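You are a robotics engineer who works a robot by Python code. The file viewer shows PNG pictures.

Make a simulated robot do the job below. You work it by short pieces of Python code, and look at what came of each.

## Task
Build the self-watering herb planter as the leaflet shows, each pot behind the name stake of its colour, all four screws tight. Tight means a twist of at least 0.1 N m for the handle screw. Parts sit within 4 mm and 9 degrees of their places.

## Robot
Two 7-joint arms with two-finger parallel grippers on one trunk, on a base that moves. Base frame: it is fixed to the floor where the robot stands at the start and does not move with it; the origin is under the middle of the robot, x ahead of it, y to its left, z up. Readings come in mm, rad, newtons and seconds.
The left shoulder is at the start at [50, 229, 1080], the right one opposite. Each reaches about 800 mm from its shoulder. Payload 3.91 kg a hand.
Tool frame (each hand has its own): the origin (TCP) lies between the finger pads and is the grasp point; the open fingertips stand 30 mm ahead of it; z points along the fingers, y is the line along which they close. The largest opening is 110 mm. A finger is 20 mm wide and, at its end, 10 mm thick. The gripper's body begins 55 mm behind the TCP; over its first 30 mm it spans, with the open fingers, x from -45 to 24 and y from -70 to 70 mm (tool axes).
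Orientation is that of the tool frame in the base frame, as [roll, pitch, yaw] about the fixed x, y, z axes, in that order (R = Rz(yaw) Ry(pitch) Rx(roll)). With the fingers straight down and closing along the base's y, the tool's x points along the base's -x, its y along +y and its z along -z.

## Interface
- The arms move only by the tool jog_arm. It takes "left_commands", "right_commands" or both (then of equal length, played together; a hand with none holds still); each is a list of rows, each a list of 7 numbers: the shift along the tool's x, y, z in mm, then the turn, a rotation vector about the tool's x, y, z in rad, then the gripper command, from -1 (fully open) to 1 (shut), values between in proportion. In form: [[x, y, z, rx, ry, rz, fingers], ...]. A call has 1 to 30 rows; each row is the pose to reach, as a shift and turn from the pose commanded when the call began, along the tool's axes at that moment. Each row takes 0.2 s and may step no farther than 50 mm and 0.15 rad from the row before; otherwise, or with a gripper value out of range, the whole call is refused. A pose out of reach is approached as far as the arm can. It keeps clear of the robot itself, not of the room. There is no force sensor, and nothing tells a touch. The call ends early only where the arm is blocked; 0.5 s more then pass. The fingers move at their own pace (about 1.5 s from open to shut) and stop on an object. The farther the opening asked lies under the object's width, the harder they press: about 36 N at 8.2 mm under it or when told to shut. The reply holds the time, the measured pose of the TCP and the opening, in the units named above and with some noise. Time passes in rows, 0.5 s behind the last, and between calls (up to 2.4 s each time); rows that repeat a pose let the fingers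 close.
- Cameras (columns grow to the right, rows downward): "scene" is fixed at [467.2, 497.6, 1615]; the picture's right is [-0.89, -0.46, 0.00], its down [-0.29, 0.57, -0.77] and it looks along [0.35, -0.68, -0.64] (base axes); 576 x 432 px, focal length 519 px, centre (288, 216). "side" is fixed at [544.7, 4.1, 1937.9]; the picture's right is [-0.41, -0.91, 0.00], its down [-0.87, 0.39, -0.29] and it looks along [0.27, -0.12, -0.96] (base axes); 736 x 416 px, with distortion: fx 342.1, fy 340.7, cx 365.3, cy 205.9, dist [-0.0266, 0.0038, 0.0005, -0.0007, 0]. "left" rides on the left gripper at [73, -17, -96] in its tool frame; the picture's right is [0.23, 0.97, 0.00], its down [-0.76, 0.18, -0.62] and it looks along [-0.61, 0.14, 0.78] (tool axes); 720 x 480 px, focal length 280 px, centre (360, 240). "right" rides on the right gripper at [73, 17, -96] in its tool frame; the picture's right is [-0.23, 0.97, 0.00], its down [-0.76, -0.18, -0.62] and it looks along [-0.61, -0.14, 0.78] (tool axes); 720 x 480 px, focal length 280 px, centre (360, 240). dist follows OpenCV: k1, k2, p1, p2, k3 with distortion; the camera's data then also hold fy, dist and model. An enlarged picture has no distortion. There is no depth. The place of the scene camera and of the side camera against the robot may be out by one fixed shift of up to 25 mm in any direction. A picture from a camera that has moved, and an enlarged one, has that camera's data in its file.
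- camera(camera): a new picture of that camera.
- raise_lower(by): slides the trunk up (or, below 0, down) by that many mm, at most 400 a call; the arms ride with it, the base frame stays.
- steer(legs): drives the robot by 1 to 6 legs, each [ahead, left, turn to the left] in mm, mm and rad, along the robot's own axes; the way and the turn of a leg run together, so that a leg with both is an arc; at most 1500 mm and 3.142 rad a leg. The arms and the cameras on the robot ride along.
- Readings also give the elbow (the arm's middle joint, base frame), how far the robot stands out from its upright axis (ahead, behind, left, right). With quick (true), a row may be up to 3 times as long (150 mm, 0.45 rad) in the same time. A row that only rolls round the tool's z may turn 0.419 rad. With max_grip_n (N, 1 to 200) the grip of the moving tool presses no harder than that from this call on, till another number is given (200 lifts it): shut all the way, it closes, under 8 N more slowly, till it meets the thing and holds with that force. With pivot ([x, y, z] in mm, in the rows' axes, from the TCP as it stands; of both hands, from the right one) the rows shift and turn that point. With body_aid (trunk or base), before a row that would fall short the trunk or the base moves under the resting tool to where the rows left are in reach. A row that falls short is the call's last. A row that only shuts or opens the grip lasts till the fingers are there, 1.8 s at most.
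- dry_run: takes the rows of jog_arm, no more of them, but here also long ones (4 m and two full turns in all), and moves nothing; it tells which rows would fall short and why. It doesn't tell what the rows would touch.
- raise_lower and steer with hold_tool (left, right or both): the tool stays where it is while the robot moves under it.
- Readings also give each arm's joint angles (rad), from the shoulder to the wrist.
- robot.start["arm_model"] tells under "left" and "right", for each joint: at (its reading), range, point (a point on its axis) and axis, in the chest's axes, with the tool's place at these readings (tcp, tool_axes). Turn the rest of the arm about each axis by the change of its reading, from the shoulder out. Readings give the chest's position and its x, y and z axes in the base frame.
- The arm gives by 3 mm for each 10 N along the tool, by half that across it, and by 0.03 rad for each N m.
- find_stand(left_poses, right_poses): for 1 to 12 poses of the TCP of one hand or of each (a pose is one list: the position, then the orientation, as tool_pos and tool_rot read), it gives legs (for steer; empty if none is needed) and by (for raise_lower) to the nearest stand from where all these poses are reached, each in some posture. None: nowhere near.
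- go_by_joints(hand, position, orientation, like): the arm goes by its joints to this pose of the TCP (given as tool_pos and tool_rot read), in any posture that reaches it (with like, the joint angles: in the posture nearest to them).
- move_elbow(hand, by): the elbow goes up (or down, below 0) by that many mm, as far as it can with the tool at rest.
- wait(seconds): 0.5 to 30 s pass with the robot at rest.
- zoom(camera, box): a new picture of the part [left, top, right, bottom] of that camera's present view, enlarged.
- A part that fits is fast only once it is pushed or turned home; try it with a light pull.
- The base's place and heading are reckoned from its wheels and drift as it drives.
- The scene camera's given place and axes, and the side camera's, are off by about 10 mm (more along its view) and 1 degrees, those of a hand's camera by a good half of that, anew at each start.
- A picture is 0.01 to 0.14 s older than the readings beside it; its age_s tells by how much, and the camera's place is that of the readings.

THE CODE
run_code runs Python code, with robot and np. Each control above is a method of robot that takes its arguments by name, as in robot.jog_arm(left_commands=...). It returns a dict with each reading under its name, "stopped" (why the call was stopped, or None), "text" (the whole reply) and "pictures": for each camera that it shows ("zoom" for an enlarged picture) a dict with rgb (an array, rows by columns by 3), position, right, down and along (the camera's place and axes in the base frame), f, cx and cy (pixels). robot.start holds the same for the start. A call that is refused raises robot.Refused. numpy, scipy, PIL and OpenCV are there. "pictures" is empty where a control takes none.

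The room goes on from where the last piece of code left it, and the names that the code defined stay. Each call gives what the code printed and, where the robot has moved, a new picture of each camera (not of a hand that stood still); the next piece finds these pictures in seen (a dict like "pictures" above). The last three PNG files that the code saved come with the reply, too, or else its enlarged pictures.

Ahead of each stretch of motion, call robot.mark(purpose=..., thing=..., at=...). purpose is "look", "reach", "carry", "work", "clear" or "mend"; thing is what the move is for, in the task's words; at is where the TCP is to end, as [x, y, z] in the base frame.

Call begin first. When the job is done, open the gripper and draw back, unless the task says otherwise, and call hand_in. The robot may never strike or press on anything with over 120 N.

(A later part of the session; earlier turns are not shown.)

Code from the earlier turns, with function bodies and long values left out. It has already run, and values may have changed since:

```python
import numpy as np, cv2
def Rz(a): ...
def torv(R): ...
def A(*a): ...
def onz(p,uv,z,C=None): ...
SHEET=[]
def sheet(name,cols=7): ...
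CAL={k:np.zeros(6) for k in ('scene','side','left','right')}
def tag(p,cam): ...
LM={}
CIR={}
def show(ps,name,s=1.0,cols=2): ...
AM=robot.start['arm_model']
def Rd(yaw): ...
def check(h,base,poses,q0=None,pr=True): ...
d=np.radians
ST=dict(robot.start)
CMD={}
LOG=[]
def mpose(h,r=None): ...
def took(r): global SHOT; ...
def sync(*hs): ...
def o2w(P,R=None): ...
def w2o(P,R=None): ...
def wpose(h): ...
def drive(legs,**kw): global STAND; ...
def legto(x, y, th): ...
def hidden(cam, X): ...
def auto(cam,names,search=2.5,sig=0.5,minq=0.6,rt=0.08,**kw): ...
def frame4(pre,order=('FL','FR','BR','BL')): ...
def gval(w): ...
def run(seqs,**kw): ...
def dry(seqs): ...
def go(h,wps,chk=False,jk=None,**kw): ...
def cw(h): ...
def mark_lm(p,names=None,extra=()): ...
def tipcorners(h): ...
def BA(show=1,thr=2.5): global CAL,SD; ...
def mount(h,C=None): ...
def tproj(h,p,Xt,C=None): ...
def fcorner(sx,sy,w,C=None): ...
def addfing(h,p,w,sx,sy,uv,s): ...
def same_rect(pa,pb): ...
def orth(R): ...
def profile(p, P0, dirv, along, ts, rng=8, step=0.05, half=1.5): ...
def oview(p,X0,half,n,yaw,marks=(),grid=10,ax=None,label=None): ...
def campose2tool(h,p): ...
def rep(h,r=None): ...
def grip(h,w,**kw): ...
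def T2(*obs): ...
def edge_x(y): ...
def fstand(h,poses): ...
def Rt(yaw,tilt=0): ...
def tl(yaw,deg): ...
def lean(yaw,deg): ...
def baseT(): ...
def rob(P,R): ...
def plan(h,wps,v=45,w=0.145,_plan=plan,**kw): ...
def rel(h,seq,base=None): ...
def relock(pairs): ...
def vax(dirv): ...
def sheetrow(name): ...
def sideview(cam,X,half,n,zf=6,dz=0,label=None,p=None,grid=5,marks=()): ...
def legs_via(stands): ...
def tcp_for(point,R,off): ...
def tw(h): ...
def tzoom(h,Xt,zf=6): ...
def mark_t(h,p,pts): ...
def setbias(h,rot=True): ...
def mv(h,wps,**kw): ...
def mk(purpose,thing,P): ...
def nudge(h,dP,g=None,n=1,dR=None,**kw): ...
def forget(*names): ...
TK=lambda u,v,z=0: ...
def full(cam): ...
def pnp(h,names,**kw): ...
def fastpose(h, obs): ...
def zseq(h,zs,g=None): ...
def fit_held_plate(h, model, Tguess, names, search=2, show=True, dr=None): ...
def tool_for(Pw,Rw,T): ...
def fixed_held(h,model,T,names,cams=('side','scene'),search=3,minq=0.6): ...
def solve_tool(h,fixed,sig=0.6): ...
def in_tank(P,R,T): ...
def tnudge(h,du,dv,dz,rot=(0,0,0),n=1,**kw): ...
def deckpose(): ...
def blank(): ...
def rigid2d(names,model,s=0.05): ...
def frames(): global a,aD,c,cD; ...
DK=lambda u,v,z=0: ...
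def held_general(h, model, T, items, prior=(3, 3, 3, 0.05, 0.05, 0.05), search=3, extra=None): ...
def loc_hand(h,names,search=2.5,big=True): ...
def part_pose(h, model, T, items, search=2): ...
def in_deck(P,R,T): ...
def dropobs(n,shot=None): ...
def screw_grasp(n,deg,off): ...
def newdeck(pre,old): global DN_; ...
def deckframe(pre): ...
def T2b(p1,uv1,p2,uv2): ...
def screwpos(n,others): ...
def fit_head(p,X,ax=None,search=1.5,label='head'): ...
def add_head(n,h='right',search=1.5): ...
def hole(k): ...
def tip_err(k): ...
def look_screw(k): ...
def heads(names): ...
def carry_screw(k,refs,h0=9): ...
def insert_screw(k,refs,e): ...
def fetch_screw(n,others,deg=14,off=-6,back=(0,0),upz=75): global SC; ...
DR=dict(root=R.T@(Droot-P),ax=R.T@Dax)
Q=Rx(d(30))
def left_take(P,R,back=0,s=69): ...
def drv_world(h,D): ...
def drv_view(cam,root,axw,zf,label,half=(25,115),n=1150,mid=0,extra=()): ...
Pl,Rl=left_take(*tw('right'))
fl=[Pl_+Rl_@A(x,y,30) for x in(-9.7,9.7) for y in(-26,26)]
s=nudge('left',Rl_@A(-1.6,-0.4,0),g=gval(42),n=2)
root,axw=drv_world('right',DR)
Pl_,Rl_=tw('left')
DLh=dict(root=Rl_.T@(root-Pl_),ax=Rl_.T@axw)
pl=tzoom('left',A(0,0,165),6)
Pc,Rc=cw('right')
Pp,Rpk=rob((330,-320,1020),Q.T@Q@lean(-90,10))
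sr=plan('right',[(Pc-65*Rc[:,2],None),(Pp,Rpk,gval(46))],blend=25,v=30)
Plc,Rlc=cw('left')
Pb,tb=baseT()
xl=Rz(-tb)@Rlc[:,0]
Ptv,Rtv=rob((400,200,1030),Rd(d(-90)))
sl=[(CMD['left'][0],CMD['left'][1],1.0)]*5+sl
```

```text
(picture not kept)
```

```python
import inspect
names=['plan','run','go','mv','nudge','tnudge','zseq','grip','gval','tcp_for','tool_for','mk','trunk','drive','legs_via','legto','baseT','rob','check','ik','fk','fstand','left_take','rep','sync','relock','auto','meas','BA','loc_hand','fastpose','tw','cw','wpose','setbias','oview','sideview','zat','tzoom','full','sheet','sheetrow','show','blank','defc','fitcirc','tri','ray','onz','proj','hole','TK','DK','frames','deckframe','drv_world','drv_view','mark_lm','mark_t','held_general','part_pose','solve_tool','dry','Rd','Rt','lean','tag']
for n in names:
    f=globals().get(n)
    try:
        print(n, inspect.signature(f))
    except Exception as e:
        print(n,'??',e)
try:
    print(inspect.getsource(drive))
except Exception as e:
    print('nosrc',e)
print(ST.keys())
print({k:(np.round(v,1) if hasattr(v,'shape') else v) for k,v in CAL.items()} if isinstance(CAL,dict) else CAL)
print(list(LM.keys()))
print(list(CIR.keys()))
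blank()
```

```text
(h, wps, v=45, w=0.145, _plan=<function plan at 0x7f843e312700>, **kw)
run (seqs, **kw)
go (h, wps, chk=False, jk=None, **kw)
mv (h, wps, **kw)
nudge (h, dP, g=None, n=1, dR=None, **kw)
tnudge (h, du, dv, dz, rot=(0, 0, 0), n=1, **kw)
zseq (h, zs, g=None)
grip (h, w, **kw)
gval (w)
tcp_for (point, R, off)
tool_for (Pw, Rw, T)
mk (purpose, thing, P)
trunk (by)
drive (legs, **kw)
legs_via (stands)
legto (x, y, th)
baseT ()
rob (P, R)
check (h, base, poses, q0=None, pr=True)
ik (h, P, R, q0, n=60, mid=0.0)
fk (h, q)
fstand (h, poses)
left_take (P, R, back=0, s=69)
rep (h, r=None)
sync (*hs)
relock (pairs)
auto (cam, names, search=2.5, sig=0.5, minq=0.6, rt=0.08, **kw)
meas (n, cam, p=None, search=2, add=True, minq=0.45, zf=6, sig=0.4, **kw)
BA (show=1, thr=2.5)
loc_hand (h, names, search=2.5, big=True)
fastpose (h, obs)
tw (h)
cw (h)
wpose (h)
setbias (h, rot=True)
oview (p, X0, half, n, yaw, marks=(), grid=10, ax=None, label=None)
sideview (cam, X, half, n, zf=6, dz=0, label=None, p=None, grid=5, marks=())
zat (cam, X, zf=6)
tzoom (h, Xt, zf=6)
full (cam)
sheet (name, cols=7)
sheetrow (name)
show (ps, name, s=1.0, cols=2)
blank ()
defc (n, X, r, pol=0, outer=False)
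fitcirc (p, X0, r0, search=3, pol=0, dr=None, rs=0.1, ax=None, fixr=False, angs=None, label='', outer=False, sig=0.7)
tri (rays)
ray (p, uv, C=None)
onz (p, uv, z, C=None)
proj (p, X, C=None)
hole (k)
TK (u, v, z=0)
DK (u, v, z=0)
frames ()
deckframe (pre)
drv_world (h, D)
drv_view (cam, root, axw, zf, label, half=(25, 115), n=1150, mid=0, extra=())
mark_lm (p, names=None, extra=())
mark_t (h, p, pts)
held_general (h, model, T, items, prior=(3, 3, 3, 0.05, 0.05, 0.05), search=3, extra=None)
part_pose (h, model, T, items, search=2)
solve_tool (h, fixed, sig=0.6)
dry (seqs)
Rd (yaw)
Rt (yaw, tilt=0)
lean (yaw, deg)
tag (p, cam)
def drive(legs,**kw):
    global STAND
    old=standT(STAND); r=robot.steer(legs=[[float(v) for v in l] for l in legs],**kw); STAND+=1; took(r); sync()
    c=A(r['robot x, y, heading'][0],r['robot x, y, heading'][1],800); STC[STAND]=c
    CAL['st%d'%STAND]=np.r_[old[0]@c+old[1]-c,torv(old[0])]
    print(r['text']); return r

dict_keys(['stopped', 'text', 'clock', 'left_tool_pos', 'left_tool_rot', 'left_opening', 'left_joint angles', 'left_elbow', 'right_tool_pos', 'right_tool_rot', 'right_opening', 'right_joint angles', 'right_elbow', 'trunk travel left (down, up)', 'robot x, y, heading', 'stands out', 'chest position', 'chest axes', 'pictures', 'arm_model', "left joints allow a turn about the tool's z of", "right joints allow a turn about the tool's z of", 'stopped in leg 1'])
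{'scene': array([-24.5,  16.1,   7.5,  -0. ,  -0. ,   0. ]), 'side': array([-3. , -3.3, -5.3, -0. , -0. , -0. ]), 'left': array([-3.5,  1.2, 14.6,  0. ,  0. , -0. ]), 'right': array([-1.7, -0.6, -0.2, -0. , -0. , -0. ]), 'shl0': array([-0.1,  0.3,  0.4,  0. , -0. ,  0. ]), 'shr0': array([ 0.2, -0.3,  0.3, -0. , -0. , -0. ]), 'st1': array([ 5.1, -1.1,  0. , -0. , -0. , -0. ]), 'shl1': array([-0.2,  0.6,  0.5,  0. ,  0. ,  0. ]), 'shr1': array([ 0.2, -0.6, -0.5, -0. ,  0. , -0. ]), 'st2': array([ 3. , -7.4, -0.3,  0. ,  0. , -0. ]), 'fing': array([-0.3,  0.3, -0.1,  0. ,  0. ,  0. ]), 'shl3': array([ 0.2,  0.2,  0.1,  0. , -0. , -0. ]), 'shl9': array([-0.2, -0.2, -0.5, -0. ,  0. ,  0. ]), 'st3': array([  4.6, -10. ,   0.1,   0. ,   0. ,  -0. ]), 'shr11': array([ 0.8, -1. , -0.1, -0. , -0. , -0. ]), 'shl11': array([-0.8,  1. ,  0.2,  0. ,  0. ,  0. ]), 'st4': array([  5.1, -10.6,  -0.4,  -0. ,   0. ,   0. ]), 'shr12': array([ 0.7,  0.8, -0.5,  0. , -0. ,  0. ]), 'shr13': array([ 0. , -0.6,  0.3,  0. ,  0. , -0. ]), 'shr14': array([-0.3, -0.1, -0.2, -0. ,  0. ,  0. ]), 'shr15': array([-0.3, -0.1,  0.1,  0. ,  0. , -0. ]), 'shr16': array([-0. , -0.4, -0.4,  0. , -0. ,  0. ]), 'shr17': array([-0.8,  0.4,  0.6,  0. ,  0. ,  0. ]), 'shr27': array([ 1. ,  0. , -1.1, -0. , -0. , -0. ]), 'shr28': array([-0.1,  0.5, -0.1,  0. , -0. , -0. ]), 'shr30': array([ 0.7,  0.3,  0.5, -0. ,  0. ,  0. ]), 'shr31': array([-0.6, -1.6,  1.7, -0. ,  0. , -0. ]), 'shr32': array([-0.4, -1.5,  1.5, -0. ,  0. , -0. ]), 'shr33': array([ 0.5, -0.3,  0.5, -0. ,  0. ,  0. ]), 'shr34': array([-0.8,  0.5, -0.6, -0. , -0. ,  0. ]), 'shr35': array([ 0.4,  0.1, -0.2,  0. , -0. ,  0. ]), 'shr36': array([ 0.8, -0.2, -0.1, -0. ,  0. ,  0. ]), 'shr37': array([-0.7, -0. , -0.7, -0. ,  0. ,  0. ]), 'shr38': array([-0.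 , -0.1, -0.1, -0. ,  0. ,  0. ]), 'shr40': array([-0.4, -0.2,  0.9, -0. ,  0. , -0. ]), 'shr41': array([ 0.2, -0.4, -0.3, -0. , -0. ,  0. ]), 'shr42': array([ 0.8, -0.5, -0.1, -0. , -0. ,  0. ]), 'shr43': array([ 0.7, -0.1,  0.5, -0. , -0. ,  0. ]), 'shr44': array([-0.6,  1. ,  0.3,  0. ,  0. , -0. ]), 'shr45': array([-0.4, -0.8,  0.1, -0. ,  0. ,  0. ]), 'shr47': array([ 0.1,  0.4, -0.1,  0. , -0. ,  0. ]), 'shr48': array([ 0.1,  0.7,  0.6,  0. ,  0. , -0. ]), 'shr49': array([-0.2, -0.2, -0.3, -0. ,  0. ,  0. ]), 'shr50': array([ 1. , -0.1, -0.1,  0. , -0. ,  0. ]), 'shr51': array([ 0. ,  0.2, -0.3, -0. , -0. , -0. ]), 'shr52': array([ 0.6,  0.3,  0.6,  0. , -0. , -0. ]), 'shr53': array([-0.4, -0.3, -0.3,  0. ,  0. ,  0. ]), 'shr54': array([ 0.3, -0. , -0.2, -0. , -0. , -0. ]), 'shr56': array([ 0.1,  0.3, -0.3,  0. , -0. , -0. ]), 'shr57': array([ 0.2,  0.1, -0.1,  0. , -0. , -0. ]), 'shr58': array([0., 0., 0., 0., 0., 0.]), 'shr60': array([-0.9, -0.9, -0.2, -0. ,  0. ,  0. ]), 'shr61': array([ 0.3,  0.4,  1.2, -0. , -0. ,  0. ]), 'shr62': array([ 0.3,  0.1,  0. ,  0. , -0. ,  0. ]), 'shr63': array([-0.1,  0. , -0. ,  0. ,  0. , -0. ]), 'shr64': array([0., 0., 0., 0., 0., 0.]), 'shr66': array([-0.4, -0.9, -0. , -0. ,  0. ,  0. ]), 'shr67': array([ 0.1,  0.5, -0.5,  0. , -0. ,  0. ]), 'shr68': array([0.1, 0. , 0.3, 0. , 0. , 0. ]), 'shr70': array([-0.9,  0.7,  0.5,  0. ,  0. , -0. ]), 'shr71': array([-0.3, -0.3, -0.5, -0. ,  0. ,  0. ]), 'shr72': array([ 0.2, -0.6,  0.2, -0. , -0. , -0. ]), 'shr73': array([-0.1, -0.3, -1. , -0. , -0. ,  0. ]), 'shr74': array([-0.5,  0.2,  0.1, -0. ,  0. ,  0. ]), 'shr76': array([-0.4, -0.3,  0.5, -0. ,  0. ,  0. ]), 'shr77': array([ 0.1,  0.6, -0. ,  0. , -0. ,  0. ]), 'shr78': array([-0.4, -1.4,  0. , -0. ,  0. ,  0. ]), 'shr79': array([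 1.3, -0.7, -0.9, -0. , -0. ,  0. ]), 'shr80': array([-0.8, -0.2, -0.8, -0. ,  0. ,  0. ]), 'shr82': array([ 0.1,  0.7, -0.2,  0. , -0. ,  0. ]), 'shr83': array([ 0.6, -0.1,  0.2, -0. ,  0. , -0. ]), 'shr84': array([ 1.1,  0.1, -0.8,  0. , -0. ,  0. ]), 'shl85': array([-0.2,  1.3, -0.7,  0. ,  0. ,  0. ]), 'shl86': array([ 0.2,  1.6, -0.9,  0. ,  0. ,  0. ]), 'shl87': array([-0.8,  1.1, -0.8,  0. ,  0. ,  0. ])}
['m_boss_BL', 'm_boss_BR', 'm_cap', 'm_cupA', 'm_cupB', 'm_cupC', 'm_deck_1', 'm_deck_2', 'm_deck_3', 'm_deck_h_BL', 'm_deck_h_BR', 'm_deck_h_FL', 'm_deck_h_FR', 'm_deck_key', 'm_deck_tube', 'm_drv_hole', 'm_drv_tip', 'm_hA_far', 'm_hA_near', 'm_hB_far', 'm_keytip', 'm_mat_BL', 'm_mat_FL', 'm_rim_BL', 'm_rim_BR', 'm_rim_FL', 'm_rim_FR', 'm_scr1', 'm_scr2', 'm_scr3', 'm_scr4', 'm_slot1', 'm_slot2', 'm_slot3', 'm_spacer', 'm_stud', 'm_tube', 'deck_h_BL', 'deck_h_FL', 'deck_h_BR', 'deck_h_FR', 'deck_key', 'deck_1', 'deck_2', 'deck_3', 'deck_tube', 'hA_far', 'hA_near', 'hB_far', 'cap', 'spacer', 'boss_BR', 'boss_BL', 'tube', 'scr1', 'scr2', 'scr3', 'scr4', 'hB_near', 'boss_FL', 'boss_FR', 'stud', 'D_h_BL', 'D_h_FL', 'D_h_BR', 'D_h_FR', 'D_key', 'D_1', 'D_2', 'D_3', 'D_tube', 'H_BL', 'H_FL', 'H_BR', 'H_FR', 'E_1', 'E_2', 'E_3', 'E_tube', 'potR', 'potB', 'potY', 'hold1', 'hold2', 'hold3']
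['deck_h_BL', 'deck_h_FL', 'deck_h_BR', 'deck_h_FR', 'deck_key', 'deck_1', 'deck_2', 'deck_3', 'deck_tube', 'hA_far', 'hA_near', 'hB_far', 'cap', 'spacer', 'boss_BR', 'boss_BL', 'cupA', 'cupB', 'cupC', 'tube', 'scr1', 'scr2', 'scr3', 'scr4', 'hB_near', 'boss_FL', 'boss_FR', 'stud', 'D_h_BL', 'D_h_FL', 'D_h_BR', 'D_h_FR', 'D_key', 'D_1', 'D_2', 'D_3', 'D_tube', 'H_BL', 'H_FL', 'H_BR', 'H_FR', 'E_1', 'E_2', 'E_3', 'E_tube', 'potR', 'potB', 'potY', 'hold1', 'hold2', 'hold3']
at 171 s; pictures: z.png
```

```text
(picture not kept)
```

```python
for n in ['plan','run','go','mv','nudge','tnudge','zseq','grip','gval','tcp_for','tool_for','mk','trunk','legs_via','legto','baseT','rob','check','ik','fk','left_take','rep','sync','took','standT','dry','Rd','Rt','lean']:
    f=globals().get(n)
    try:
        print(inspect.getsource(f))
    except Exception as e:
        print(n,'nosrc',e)
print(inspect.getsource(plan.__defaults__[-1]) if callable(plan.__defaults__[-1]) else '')
blank()
```

```text
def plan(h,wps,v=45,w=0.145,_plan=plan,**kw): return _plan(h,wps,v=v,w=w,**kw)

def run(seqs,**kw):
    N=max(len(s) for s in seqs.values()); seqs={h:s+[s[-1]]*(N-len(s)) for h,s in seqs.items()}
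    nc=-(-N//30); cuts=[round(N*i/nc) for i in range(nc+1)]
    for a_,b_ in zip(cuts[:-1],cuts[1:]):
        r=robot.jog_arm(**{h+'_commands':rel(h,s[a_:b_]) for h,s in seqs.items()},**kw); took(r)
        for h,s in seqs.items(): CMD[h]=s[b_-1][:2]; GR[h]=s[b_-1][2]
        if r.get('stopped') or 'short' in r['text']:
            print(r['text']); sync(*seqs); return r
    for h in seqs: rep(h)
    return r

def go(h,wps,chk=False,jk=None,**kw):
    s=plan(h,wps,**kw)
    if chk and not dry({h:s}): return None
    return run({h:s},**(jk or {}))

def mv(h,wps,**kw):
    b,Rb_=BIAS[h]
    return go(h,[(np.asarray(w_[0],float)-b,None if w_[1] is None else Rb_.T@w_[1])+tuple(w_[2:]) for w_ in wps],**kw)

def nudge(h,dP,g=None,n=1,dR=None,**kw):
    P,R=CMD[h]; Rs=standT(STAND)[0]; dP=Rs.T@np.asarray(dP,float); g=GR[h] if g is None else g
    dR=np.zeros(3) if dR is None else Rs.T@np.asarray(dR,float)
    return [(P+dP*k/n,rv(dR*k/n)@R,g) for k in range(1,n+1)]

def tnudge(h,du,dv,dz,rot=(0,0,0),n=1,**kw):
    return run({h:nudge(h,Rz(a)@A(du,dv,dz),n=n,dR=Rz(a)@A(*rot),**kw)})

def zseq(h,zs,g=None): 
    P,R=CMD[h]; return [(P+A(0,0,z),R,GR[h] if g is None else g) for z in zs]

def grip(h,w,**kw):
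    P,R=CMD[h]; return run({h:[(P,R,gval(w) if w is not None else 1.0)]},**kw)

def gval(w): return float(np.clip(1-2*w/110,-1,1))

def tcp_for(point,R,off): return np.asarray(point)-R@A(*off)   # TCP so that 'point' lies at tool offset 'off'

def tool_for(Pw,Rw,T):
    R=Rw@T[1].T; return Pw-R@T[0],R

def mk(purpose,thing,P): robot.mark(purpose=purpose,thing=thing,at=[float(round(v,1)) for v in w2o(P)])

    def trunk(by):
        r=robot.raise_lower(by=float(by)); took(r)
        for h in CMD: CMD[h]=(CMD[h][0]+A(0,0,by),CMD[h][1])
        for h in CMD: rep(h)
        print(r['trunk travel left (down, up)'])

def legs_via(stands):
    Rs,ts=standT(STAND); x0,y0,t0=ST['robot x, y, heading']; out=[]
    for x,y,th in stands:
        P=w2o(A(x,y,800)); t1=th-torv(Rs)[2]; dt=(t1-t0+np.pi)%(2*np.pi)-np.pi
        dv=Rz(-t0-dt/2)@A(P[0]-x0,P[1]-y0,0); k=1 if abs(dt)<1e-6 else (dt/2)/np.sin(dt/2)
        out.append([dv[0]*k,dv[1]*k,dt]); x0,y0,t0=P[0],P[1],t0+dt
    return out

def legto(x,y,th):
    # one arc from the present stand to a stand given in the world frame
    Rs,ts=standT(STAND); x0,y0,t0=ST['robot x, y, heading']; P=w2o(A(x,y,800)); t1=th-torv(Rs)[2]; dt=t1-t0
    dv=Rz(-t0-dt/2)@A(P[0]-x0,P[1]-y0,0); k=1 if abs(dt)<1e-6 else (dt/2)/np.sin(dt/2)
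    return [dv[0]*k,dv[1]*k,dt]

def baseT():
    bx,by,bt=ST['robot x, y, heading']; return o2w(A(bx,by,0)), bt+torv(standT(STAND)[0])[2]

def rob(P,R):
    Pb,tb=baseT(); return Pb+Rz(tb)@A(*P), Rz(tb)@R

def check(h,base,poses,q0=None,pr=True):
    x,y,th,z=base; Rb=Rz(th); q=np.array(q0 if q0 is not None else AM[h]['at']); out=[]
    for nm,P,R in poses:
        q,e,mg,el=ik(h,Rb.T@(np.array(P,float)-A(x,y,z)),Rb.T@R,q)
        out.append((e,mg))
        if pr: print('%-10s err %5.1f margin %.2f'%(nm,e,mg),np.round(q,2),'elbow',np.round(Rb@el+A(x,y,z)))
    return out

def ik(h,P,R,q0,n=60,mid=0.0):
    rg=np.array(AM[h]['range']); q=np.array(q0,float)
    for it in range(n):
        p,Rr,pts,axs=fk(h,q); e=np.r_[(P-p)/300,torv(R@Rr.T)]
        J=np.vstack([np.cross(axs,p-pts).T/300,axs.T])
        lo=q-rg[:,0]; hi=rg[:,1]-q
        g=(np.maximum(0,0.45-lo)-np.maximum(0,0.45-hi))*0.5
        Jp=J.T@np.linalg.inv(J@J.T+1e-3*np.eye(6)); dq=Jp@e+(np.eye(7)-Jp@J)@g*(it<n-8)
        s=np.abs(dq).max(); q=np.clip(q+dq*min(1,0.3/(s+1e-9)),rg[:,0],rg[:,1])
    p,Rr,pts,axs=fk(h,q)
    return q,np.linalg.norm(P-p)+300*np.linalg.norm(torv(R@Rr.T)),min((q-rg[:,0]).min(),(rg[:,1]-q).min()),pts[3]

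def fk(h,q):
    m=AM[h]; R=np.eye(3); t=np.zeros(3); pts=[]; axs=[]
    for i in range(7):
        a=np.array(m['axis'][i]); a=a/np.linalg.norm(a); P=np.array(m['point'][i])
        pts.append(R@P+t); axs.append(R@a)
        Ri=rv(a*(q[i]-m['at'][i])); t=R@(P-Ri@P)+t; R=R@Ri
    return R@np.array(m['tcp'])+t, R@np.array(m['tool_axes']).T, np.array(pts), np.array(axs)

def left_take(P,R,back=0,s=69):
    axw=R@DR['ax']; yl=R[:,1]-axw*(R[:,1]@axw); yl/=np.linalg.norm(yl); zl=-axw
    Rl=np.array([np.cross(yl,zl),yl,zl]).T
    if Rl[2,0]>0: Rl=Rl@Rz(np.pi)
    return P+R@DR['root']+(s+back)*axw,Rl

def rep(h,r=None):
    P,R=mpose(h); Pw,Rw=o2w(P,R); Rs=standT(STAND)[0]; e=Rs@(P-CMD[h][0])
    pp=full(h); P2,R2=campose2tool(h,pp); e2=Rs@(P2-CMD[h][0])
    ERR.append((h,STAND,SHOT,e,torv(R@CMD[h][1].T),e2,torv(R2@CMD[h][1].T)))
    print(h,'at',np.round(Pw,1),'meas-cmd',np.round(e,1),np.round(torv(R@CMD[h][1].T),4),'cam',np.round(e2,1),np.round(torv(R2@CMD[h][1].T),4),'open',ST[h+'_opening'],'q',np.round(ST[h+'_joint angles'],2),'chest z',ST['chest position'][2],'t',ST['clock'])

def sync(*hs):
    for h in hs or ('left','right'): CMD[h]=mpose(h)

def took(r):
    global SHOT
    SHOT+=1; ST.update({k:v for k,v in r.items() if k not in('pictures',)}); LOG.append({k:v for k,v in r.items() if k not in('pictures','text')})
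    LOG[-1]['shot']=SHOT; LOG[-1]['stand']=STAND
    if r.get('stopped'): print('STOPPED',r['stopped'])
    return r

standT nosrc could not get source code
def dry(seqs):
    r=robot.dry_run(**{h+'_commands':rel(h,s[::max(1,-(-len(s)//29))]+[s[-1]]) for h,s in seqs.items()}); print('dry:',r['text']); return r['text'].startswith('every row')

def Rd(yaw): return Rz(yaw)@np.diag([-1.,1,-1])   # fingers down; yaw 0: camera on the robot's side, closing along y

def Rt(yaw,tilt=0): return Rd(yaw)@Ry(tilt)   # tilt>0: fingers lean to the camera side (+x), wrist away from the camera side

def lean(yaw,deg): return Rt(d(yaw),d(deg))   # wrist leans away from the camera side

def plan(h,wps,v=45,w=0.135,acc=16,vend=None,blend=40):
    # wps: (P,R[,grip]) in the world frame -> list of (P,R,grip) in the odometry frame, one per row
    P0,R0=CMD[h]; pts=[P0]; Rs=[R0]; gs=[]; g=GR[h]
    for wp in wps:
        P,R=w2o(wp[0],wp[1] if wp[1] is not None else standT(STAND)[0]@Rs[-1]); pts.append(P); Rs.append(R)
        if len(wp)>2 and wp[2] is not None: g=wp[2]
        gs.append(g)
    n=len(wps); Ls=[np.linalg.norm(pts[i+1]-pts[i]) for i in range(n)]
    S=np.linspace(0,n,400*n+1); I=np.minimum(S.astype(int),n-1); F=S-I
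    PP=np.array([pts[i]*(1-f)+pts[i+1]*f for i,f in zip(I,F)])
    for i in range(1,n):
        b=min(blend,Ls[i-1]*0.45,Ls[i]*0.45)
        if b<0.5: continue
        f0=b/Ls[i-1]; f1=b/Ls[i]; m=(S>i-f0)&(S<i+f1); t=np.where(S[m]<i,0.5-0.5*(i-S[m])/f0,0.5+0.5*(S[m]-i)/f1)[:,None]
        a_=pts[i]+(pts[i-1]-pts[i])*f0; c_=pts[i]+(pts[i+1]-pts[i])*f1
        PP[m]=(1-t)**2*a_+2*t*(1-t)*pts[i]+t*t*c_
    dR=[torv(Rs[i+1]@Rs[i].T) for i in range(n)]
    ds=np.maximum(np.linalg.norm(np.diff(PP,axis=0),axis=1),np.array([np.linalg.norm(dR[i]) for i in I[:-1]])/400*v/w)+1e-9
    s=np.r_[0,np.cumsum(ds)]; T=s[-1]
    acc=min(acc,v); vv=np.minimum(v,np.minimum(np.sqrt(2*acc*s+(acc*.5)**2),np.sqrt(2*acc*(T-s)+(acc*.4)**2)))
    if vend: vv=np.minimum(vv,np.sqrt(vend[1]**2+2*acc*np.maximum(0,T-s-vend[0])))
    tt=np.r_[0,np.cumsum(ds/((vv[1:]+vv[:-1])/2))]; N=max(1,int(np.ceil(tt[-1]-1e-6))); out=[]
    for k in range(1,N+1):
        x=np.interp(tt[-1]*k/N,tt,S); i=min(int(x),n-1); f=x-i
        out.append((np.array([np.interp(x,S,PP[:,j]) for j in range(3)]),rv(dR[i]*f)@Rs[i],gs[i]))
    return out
at 171 s; pictures: z.png
```

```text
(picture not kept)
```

```python
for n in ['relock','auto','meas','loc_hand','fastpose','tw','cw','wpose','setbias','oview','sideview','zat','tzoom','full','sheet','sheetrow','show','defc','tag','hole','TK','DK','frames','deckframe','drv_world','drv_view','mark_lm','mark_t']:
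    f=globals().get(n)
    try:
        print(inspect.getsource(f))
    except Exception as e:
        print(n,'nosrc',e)
blank()
```

```text
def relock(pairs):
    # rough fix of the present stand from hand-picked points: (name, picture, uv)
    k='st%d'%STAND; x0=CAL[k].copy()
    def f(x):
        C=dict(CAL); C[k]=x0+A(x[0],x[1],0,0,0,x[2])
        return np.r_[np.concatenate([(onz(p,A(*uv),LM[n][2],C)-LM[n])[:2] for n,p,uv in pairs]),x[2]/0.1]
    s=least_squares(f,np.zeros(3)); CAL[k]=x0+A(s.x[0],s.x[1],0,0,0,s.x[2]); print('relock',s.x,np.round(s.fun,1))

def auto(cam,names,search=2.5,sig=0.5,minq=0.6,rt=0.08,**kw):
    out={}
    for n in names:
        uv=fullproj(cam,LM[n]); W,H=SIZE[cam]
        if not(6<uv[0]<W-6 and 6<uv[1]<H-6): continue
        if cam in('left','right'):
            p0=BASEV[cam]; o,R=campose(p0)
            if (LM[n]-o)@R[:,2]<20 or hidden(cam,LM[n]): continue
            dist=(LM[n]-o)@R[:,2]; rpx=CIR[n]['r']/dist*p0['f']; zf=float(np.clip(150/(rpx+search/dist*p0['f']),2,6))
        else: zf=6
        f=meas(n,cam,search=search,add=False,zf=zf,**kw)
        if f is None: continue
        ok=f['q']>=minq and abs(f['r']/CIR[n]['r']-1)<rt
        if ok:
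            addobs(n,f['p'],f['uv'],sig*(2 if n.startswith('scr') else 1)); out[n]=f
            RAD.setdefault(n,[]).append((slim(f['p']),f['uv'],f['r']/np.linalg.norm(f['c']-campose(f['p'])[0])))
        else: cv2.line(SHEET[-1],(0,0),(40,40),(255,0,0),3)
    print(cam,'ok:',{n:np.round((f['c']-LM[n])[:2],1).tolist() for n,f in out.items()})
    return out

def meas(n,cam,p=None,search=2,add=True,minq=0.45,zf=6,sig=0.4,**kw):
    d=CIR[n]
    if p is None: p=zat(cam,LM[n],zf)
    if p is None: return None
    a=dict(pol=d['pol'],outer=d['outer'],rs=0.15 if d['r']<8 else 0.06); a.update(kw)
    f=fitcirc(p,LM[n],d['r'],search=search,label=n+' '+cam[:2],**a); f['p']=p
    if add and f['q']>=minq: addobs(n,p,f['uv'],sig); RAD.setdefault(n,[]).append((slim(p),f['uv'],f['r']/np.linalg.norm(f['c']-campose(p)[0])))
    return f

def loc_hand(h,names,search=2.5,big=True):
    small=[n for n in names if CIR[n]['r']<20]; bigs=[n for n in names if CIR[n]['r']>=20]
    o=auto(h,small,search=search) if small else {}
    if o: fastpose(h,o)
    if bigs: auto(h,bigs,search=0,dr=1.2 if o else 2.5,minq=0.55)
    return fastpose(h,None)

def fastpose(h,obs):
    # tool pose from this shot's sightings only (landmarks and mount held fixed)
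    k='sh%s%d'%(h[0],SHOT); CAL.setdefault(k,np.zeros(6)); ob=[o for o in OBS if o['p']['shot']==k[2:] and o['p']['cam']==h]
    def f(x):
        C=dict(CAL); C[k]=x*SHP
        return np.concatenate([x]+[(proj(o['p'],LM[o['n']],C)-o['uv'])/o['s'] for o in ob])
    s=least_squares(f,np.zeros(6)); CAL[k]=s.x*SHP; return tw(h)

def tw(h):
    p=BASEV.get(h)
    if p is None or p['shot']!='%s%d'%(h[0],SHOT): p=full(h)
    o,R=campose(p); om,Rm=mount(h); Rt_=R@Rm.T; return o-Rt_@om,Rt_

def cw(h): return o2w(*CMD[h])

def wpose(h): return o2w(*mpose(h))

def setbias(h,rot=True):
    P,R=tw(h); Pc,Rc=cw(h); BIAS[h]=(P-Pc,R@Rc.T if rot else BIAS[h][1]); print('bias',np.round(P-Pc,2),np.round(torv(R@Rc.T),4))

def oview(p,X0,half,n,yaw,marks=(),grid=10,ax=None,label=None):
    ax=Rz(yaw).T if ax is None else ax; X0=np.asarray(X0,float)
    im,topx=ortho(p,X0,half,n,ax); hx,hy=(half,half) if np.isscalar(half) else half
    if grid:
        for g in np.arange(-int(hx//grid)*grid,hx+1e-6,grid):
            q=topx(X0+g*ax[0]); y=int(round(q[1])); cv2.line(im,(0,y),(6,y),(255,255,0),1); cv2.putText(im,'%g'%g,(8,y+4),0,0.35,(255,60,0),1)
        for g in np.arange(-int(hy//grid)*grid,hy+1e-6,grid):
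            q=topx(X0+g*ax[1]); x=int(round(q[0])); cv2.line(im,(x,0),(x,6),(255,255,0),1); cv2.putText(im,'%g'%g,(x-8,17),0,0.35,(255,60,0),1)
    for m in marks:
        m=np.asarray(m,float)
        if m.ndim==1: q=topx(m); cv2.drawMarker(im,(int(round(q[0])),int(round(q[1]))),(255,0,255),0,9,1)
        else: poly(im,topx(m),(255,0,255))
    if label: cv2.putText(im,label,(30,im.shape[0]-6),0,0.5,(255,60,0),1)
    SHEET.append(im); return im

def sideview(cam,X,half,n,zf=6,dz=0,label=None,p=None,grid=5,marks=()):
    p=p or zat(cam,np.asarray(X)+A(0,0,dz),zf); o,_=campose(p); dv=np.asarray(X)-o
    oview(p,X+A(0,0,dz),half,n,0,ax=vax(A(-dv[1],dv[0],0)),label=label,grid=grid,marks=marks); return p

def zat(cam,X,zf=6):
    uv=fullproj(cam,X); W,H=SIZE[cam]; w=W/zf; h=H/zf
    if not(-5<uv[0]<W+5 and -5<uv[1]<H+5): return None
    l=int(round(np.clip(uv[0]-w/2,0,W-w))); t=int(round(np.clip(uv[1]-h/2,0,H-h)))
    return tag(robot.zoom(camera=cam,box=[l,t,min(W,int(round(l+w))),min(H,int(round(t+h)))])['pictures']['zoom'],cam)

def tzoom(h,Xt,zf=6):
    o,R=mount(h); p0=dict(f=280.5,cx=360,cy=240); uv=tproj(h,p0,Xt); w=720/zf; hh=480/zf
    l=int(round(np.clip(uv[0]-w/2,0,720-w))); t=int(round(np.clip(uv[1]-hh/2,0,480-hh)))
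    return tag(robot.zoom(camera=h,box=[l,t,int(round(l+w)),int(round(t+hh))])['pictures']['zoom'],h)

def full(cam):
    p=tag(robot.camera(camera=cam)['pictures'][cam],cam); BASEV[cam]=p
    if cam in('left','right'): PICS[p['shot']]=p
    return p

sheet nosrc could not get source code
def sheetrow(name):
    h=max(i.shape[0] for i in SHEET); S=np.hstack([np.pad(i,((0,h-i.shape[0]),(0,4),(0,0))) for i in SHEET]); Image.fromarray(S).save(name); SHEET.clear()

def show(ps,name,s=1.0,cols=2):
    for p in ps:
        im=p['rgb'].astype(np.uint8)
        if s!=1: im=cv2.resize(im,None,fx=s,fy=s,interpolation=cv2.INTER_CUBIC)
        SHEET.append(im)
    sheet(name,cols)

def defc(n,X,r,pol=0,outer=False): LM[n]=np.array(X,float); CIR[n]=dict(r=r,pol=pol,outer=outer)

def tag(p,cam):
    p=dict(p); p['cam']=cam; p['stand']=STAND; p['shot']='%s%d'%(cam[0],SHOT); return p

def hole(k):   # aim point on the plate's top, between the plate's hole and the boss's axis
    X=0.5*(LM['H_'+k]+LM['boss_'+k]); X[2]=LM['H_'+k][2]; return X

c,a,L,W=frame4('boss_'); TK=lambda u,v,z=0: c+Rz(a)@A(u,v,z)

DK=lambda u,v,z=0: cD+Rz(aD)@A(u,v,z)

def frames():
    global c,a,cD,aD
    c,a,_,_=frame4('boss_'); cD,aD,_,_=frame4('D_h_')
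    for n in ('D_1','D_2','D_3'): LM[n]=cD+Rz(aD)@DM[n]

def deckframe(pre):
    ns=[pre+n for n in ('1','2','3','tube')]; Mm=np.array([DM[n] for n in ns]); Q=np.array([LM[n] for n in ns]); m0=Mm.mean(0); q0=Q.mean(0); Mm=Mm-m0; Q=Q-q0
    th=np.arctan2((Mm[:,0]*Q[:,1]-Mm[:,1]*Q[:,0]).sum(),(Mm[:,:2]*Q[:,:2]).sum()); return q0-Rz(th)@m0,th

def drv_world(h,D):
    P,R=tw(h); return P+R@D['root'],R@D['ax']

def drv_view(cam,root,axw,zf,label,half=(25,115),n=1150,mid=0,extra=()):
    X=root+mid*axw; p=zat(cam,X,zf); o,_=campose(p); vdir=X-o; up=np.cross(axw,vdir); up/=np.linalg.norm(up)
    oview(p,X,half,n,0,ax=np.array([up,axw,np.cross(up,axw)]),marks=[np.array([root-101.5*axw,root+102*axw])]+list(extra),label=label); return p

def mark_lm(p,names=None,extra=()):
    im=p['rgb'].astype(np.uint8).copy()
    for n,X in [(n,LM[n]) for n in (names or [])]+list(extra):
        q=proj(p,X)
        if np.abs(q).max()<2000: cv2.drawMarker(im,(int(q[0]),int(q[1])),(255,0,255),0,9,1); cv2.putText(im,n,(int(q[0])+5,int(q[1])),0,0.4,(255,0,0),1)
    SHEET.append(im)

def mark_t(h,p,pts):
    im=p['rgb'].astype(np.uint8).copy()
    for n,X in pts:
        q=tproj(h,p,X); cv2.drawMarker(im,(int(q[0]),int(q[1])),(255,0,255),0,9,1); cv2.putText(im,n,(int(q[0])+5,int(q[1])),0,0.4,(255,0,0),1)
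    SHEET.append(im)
at 171 s; pictures: z.png
```

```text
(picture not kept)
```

```python
ps=[full(c_) for c_ in ('scene','side','left','right')]
show(ps[:2],'a.png',s=1.6,cols=1)
show(ps[2:],'b.png',s=1.0,cols=2)
print(ST['robot x, y, heading'],ST['stands out'],baseT())
print(ST['text'])
```

```text
[303.5, -508.0, 1.404] [456.0, 295.0, 512.0, 595.0] (array([ 308.4421, -518.8972,   -0.4154]), np.float64(1.4360442500472164))
clock: 170.6
left_tool_pos: [175.8, -80.2, 1181.2]
left_tool_rot: [3.141, -0.002, 2.977]
left_opening: 33.1
left_joint angles: [2.002, 0.86, -1.599, 1.922, 1.941, -1.754, -0.483]
left_elbow: [-98.3, -188.9, 1307.3]
right_tool_pos: [673.6, -234.9, 1169.0]
right_tool_rot: [-3.138, -0.179, 2.979]
right_opening: 45.4
right_joint angles: [1.845, 1.407, -1.374, 2.117, -1.143, 1.815, -0.759]
right_elbow: [851.4, -476.9, 1243.4]
trunk travel left (down, up): [-439.0, 64.0]
robot x, y, heading: [303.5, -508.0, 1.404]
stands out: [456.0, 295.0, 512.0, 595.0]
chest position: [306.7, -507.3, 1219.6]
chest axes: [[0.1623, 0.9867, -0.0002], [-0.9867, 0.1623, 0.0], [0.0, 0.0002, 1.0]]
at 171 s; pictures: a.png, b.png
```

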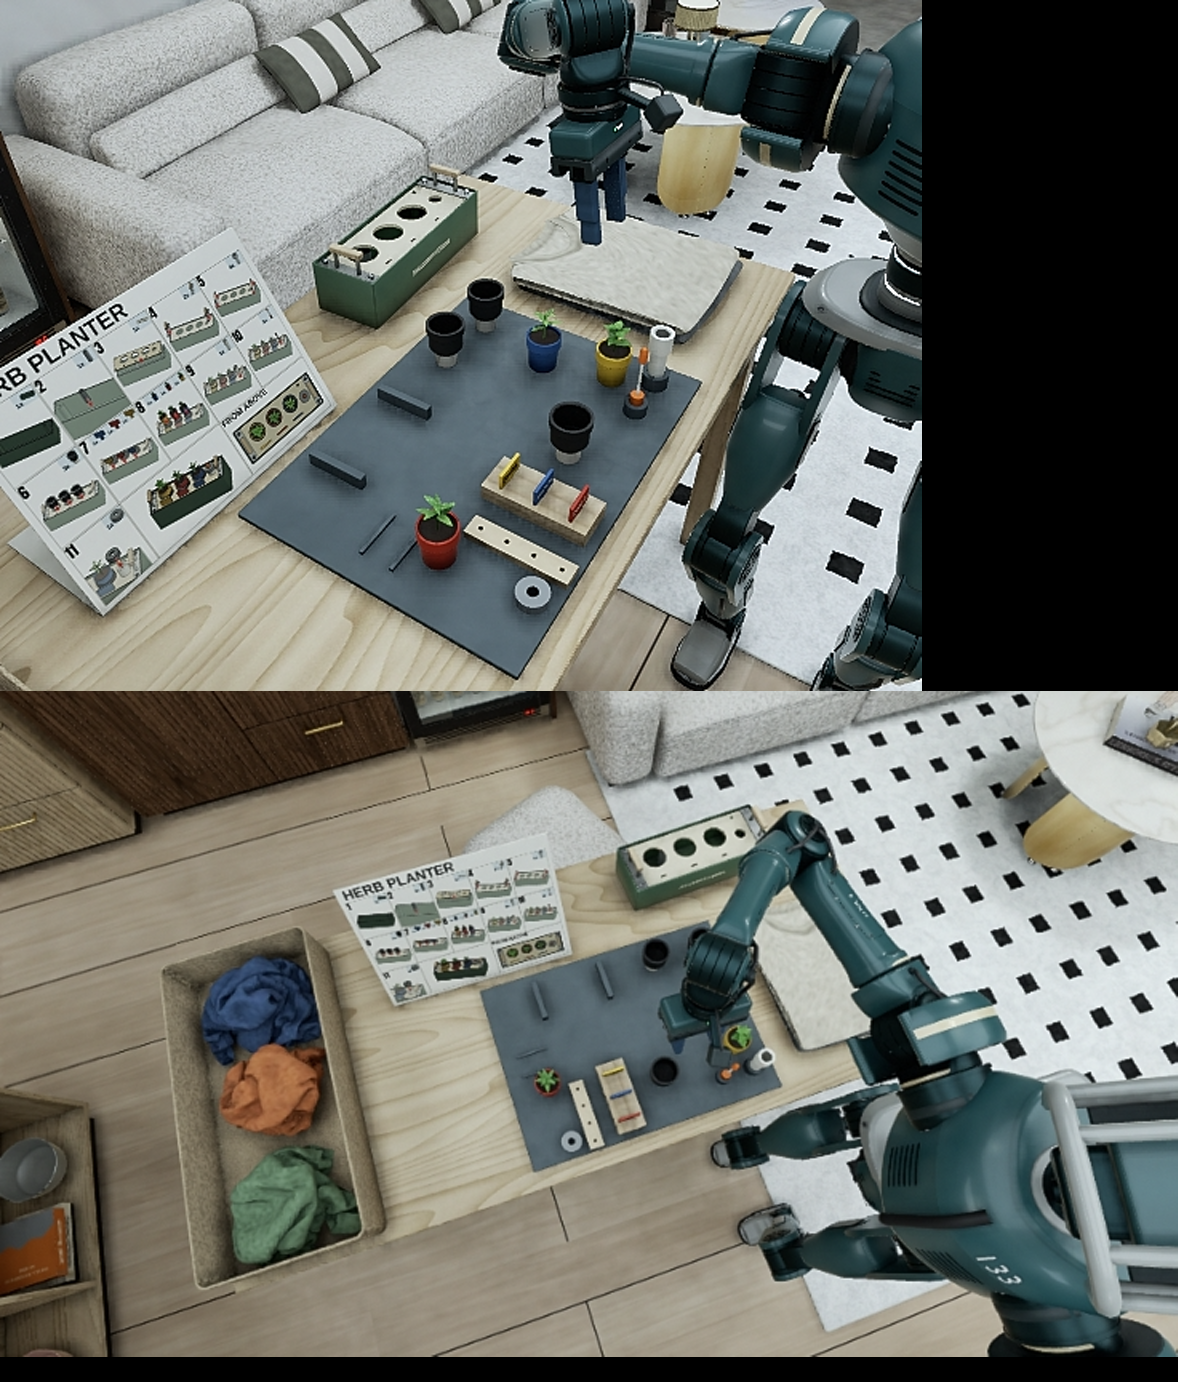

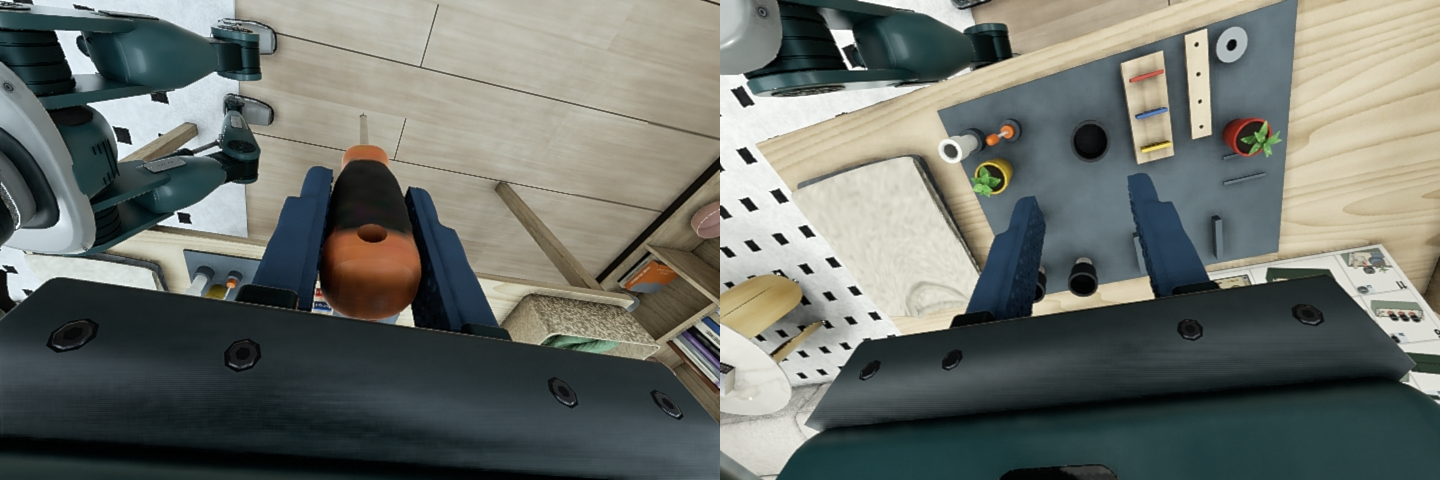

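```python
p=ps[1]
def sp(u,v,z): return np.round(onz(p,A(u/1.6,(v-691)/1.6),z))
print('coffee leg foot',sp(1060,868,0),sp(1025,840,0),sp(1005,797,0))
print('coffee top edge z450',sp(1035,720,450),sp(1060,790,450),sp(1120,830,450))
print('sofa front',sp(610,785,0),sp(780,755,0),sp(990,705,0))
print('table BR corner',sp(800,802,766))
q0=ST['left_joint angles']
for base in [(846,-1102,d(-6)),(850,-1115,d(-3)),(830,-1115,d(0)),(820,-1110,d(-6)),(800,-1110,d(-6))]:
    print(base)
    for k in ('FR','BR','BL','FL'):
        check('left',(base[0],base[1],base[2],1220),[(k,hole(k)+A(0,0,175),Rd(d(-90)+base[2]))],q0)
print(AM['left']['range'])
blank()
```

```text
coffee leg foot [  881. -2247.     0.] [ 1046. -2201.    -0.] [ 1253. -2256.     0.]
coffee top edge z450 [ 1301. -2015.   450.] [ 1036. -1909.   450.] [  835. -1984.   450.]
sofa front [1993. -766.    0.] [ 1832. -1503.     0.] [ 1683. -2497.     0.]
table BR corner [1172. -879.  766.]
(846, -1102, np.float64(-0.10471975511965978))
FR         err   0.0 margin 0.06 [ 1.56  2.21 -1.57  2.46  1.57 -1.56 -1.33] elbow [ 778. -603. 1222.]
BR         err   0.0 margin 0.28 [ 1.63  1.86 -1.63  2.23  1.56 -1.58 -1.2 ] elbow [ 883. -571. 1215.]
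BL         err   0.0 margin 0.42 [ 1.8   1.69 -1.76  0.99  1.53 -1.59 -2.27] elbow [ 936. -569. 1213.]
FL         err   0.0 margin 0.44 [ 1.59  1.95 -1.59  1.21  1.56 -1.57 -2.32] elbow [ 854. -576. 1218.]
(850, -1115, np.float64(-0.05235987755982989))
FR         err   0.0 margin 0.10 [ 1.56  2.14 -1.57  2.41  1.57 -1.56 -1.3 ] elbow [ 776. -610. 1221.]
BR         err   0.0 margin 0.33 [ 1.68  1.79 -1.67  2.19  1.55 -1.59 -1.18] elbow [ 879. -580. 1213.]
BL         err   0.0 margin 0.44 [ 1.84  1.58 -1.84  0.89  1.57 -1.57 -2.26] elbow [ 945. -580. 1219.]
FL         err   0.0 margin 0.42 [ 1.64  1.86 -1.61  1.13  1.54 -1.58 -2.29] elbow [ 860. -583. 1214.]
(830, -1115, np.float64(0.0))
FR         err   0.0 margin 0.17 [ 1.59  1.96 -1.59  2.35  1.56 -1.57 -1.18] elbow [ 781. -592. 1218.]
BR         err   0.0 margin 0.42 [ 1.79  1.63 -1.79  2.09  1.56 -1.58 -1.11] elbow [ 881. -575. 1216.]
BL         err   0.0 margin 0.48 [ 1.77  1.41 -1.86  0.77  1.66 -1.53 -2.22] elbow [ 948. -583. 1228.]
FL         err   0.0 margin 0.41 [ 1.77  1.72 -1.72  1.08  1.53 -1.59 -2.21] elbow [ 854. -577. 1212.]
(820, -1110, np.float64(-0.10471975511965978))
FR         err   0.0 margin 0.14 [ 1.56  2.12 -1.57  2.37  1.57 -1.56 -1.31] elbow [ 779. -599. 1221.]
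BR         err   0.0 margin 0.38 [ 1.69  1.78 -1.68  2.13  1.55 -1.59 -1.22] elbow [ 880. -577. 1213.]
BL         err   0.0 margin 0.44 [ 1.84  1.57 -1.85  0.82  1.58 -1.56 -2.32] elbow [ 946. -581. 1220.]
FL         err   0.0 margin 0.42 [ 1.64  1.86 -1.61  1.1   1.54 -1.58 -2.33] elbow [ 856. -579. 1214.]
(800, -1110, np.float64(-0.10471975511965978))
FR         err   0.0 margin 0.19 [ 1.57  2.04 -1.58  2.33  1.57 -1.56 -1.29] elbow [ 781. -591. 1220.]
BR         err   0.0 margin 0.42 [ 1.74  1.72 -1.73  2.07  1.55 -1.59 -1.22] elbow [ 880. -577. 1212.]
BL         err   0.0 margin 0.46 [ 1.8   1.49 -1.87  0.72  1.63 -1.54 -2.34] elbow [ 951. -587. 1225.]
FL         err   0.0 margin 0.42 [ 1.69  1.8  -1.65  1.05  1.53 -1.59 -2.32] elbow [ 855. -578. 1212.]
[[-1.15192, 2.96706], [-0.40143, 2.56563], [-2.56563, 2.56563], [0.03491, 2.51327], [-2.86234, 2.86234], [-2.00713, 2.00713], [-3.00197, 3.00197]]
at 171 s; pictures: z.png
```

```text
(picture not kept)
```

```python
def simlegs(legs,x,y,t):
    out=[]
    for ax_,ay_,dt in legs:
        for k in range(60):
            v=Rz(t+dt/120)@A(ax_/60,ay_/60,0); x+=v[0]; y+=v[1]; t+=dt/60; out.append((x,y,t))
    return np.array(out)
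TC=A(485,-835); TU=A(np.cos(d(-5.65)),np.sin(d(-5.65))); TV=A(-TU[1],TU[0])
def tabdist(Pxy):
    q=np.atleast_2d(Pxy)-TC; a_=q@TU; b_=q@TV
    return np.where((a_>0)&(b_>0),-np.minimum(a_,b_),np.hypot(np.minimum(a_,0),np.minimum(b_,0)))
FP=np.array([[105,y_] for y_ in np.linspace(-195,195,9)]+[[x_,s*195] for x_ in np.linspace(-120,105,7) for s in(-1,1)]+[[-200,y_] for y_ in np.linspace(-150,150,5)])
def clearance(stands):
    legs=legs_via(stands); Pb,tb=baseT(); tr=simlegs(legs,Pb[0],Pb[1],tb)
    cl=np.array([tabdist(FP@Rz(t)[:2,:2].T+A(x,y)).min() for x,y,t in tr])
    print(np.round(legs,2).tolist()); print(np.round(cl[::6])); print('end',np.round(tr[-1],2)); return legs
legs=clearance([(200,-950,d(40)),(330,-1130,d(-6)),(830,-1112,d(-4))])
legs=clearance([(165,-860,d(75)),(290,-1185,d(-4)),(830,-1112,d(-4))])
blank()
```

```text
[[-440.11, -115.72, -0.74], [73.65, -215.89, -0.8], [496.55, 61.51, 0.03]]
[  5.  -9. -19. -24. -25. -21. -13.  41.  90. 146. 188. 185. 180. 170. 158. 142. 124. 100.  90.  98. 114. 107. 101.  94.  87.  80.  73.  66.  58.  51.]
end [  829.86 -1112.26    -0.07]
[[-363.19, 73.57, -0.13], [-94.25, -365.44, -1.38], [533.59, 110.49, 0.0]]
[  9.  17.  25.  34.  43.  53.  63.  74.  85.  97.  99.  71.  97. 125. 144. 155. 155. 146. 135. 151. 175. 155. 143. 130. 117. 105.  92.  80.  67.  55.]
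end [  829.87 -1112.26    -0.07]
at 171 s; pictures: z.png
```

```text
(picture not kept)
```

```python
legs=clearance([(175,-860,d(75)),(300,-1172,d(-4)),(830,-1112,d(-4))])
mk('carry','screwdriver',hole('BR')+A(0,0,200))
r=drive(legs)
print(baseT())
```

```text
[[-361.22, 63.76, -0.13], [-86.07, -353.97, -1.38], [524.52, 96.82, 0.0]]
[  9.  16.  23.  31.  39.  48.  57.  67.  77.  87.  90.  63.  91. 116. 135. 145. 144. 136. 122. 136. 160. 143. 132. 120. 109.  98.  87.  76.  65.  53.]
end [  829.87 -1112.26    -0.07]
STOPPED stopped in leg 1: the robot was blocked (the scanner: something stands in the base's way); the commanded pose is now the measured one
clock: 174.4
left_tool_pos: [164.4, -124.6, 1181.8]
left_tool_rot: [-3.141, -0.003, 2.957]
left_opening: 33.1
left_joint angles: [2.002, 0.859, -1.597, 1.92, 1.941, -1.756, -0.483]
left_elbow: [-111.4, -229.2, 1310.6]
right_tool_pos: [661.5, -289.1, 1169.1]
right_tool_rot: [-3.14, -0.177, 2.959]
right_opening: 45.4
right_joint angles: [1.847, 1.407, -1.372, 2.117, -1.141, 1.817, -0.759]
right_elbow: [834.3, -536.6, 1239.5]
trunk travel left (down, up): [-440.0, 63.0]
robot x, y, heading: [290.1, -551.4, 1.391]
stands out: [456.0, 295.0, 512.0, 595.0]
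chest position: [288.6, -554.7, 1219.8]
chest axes: [[0.1803, 0.9836, -0.0001], [-0.9836, 0.1803, 0.0], [0.0, 0.0001, 1.0]]
stopped in leg 1: the robot was blocked (the scanner: something stands in the base's way); the commanded pose is now the measured one
(array([ 296.4395, -562.7042,   -0.3995]), np.float64(1.4230442500472165))
at 174 s; pictures: scene, right, left, side
```

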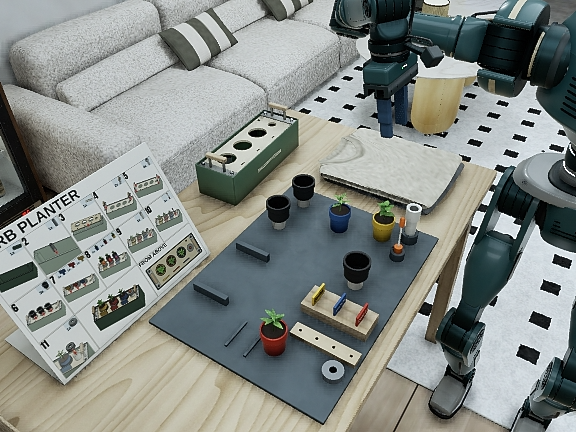

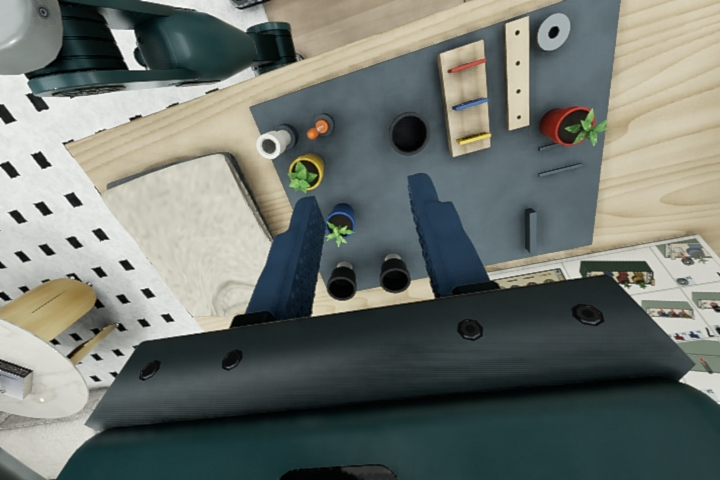

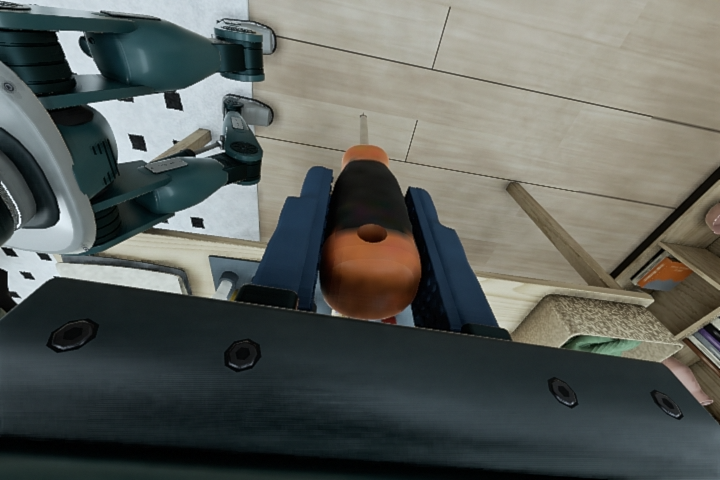

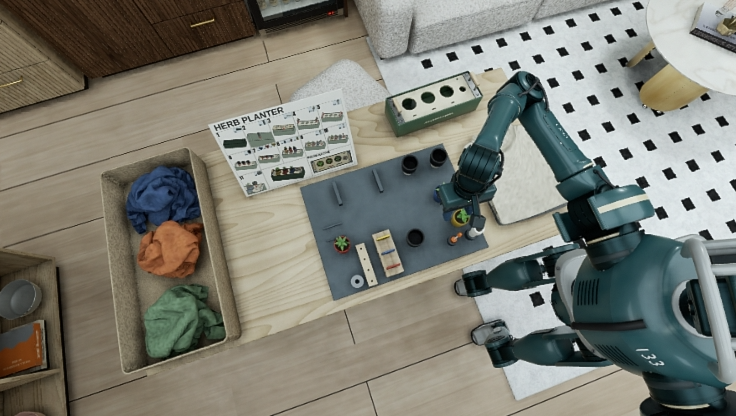

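```python
last=None
for l in LOG:
    if 'robot x, y, heading' in l and (l['robot x, y, heading']!=last or l.get('stopped')):
        if last is None or np.abs(np.array(l['robot x, y, heading'])-last).max()>3 or l.get('stopped'):
            print(l['shot'],l['stand'],l['clock'],l['robot x, y, heading'],l.get('stands out'),l.get('chest position'),l.get('stopped'))
        last=l['robot x, y, heading']
p=full('scene'); pl=full('left')
z1=tag(robot.zoom(camera='scene',box=[400,160,576,432])['pictures']['zoom'],'scene')
z2=tag(robot.zoom(camera='left',box=[0,0,330,260])['pictures']['zoom'],'left')
show([z1,z2],'a.png',cols=2)
print(z1['rgb'].shape,z2['rgb'].shape)
```

```text
1 1 2.1 [205.9, -188.5, -0.52] [518.0, 295.0, 393.0, 544.0] [205.7, -186.9, 1079.8] None
2 2 4.3 [297.2, -444.1, -1.024] [519.0, 295.0, 393.0, 545.0] [298.5, -440.0, 1079.6] None
11 3 29.2 [368.9, -438.1, 0.208] [470.0, 295.0, 598.0, 465.0] [367.5, -436.9, 1078.0] stopped in leg 1: the robot was blocked (the scanner: something stands in the base's way); the commanded pose is now the measured one
12 4 33.5 [303.5, -508.0, 1.404] [470.0, 295.0, 598.0, 466.0] [307.8, -506.9, 1078.6] None
91 5 174.4 [290.1, -551.4, 1.391] [456.0, 295.0, 512.0, 595.0] [288.6, -554.7, 1219.8] stopped in leg 1: the robot was blocked (the scanner: something stands in the base's way); the commanded pose is now the measured one
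(432, 576, 3) (480, 720, 3)
at 174 s; pictures: a.png
```

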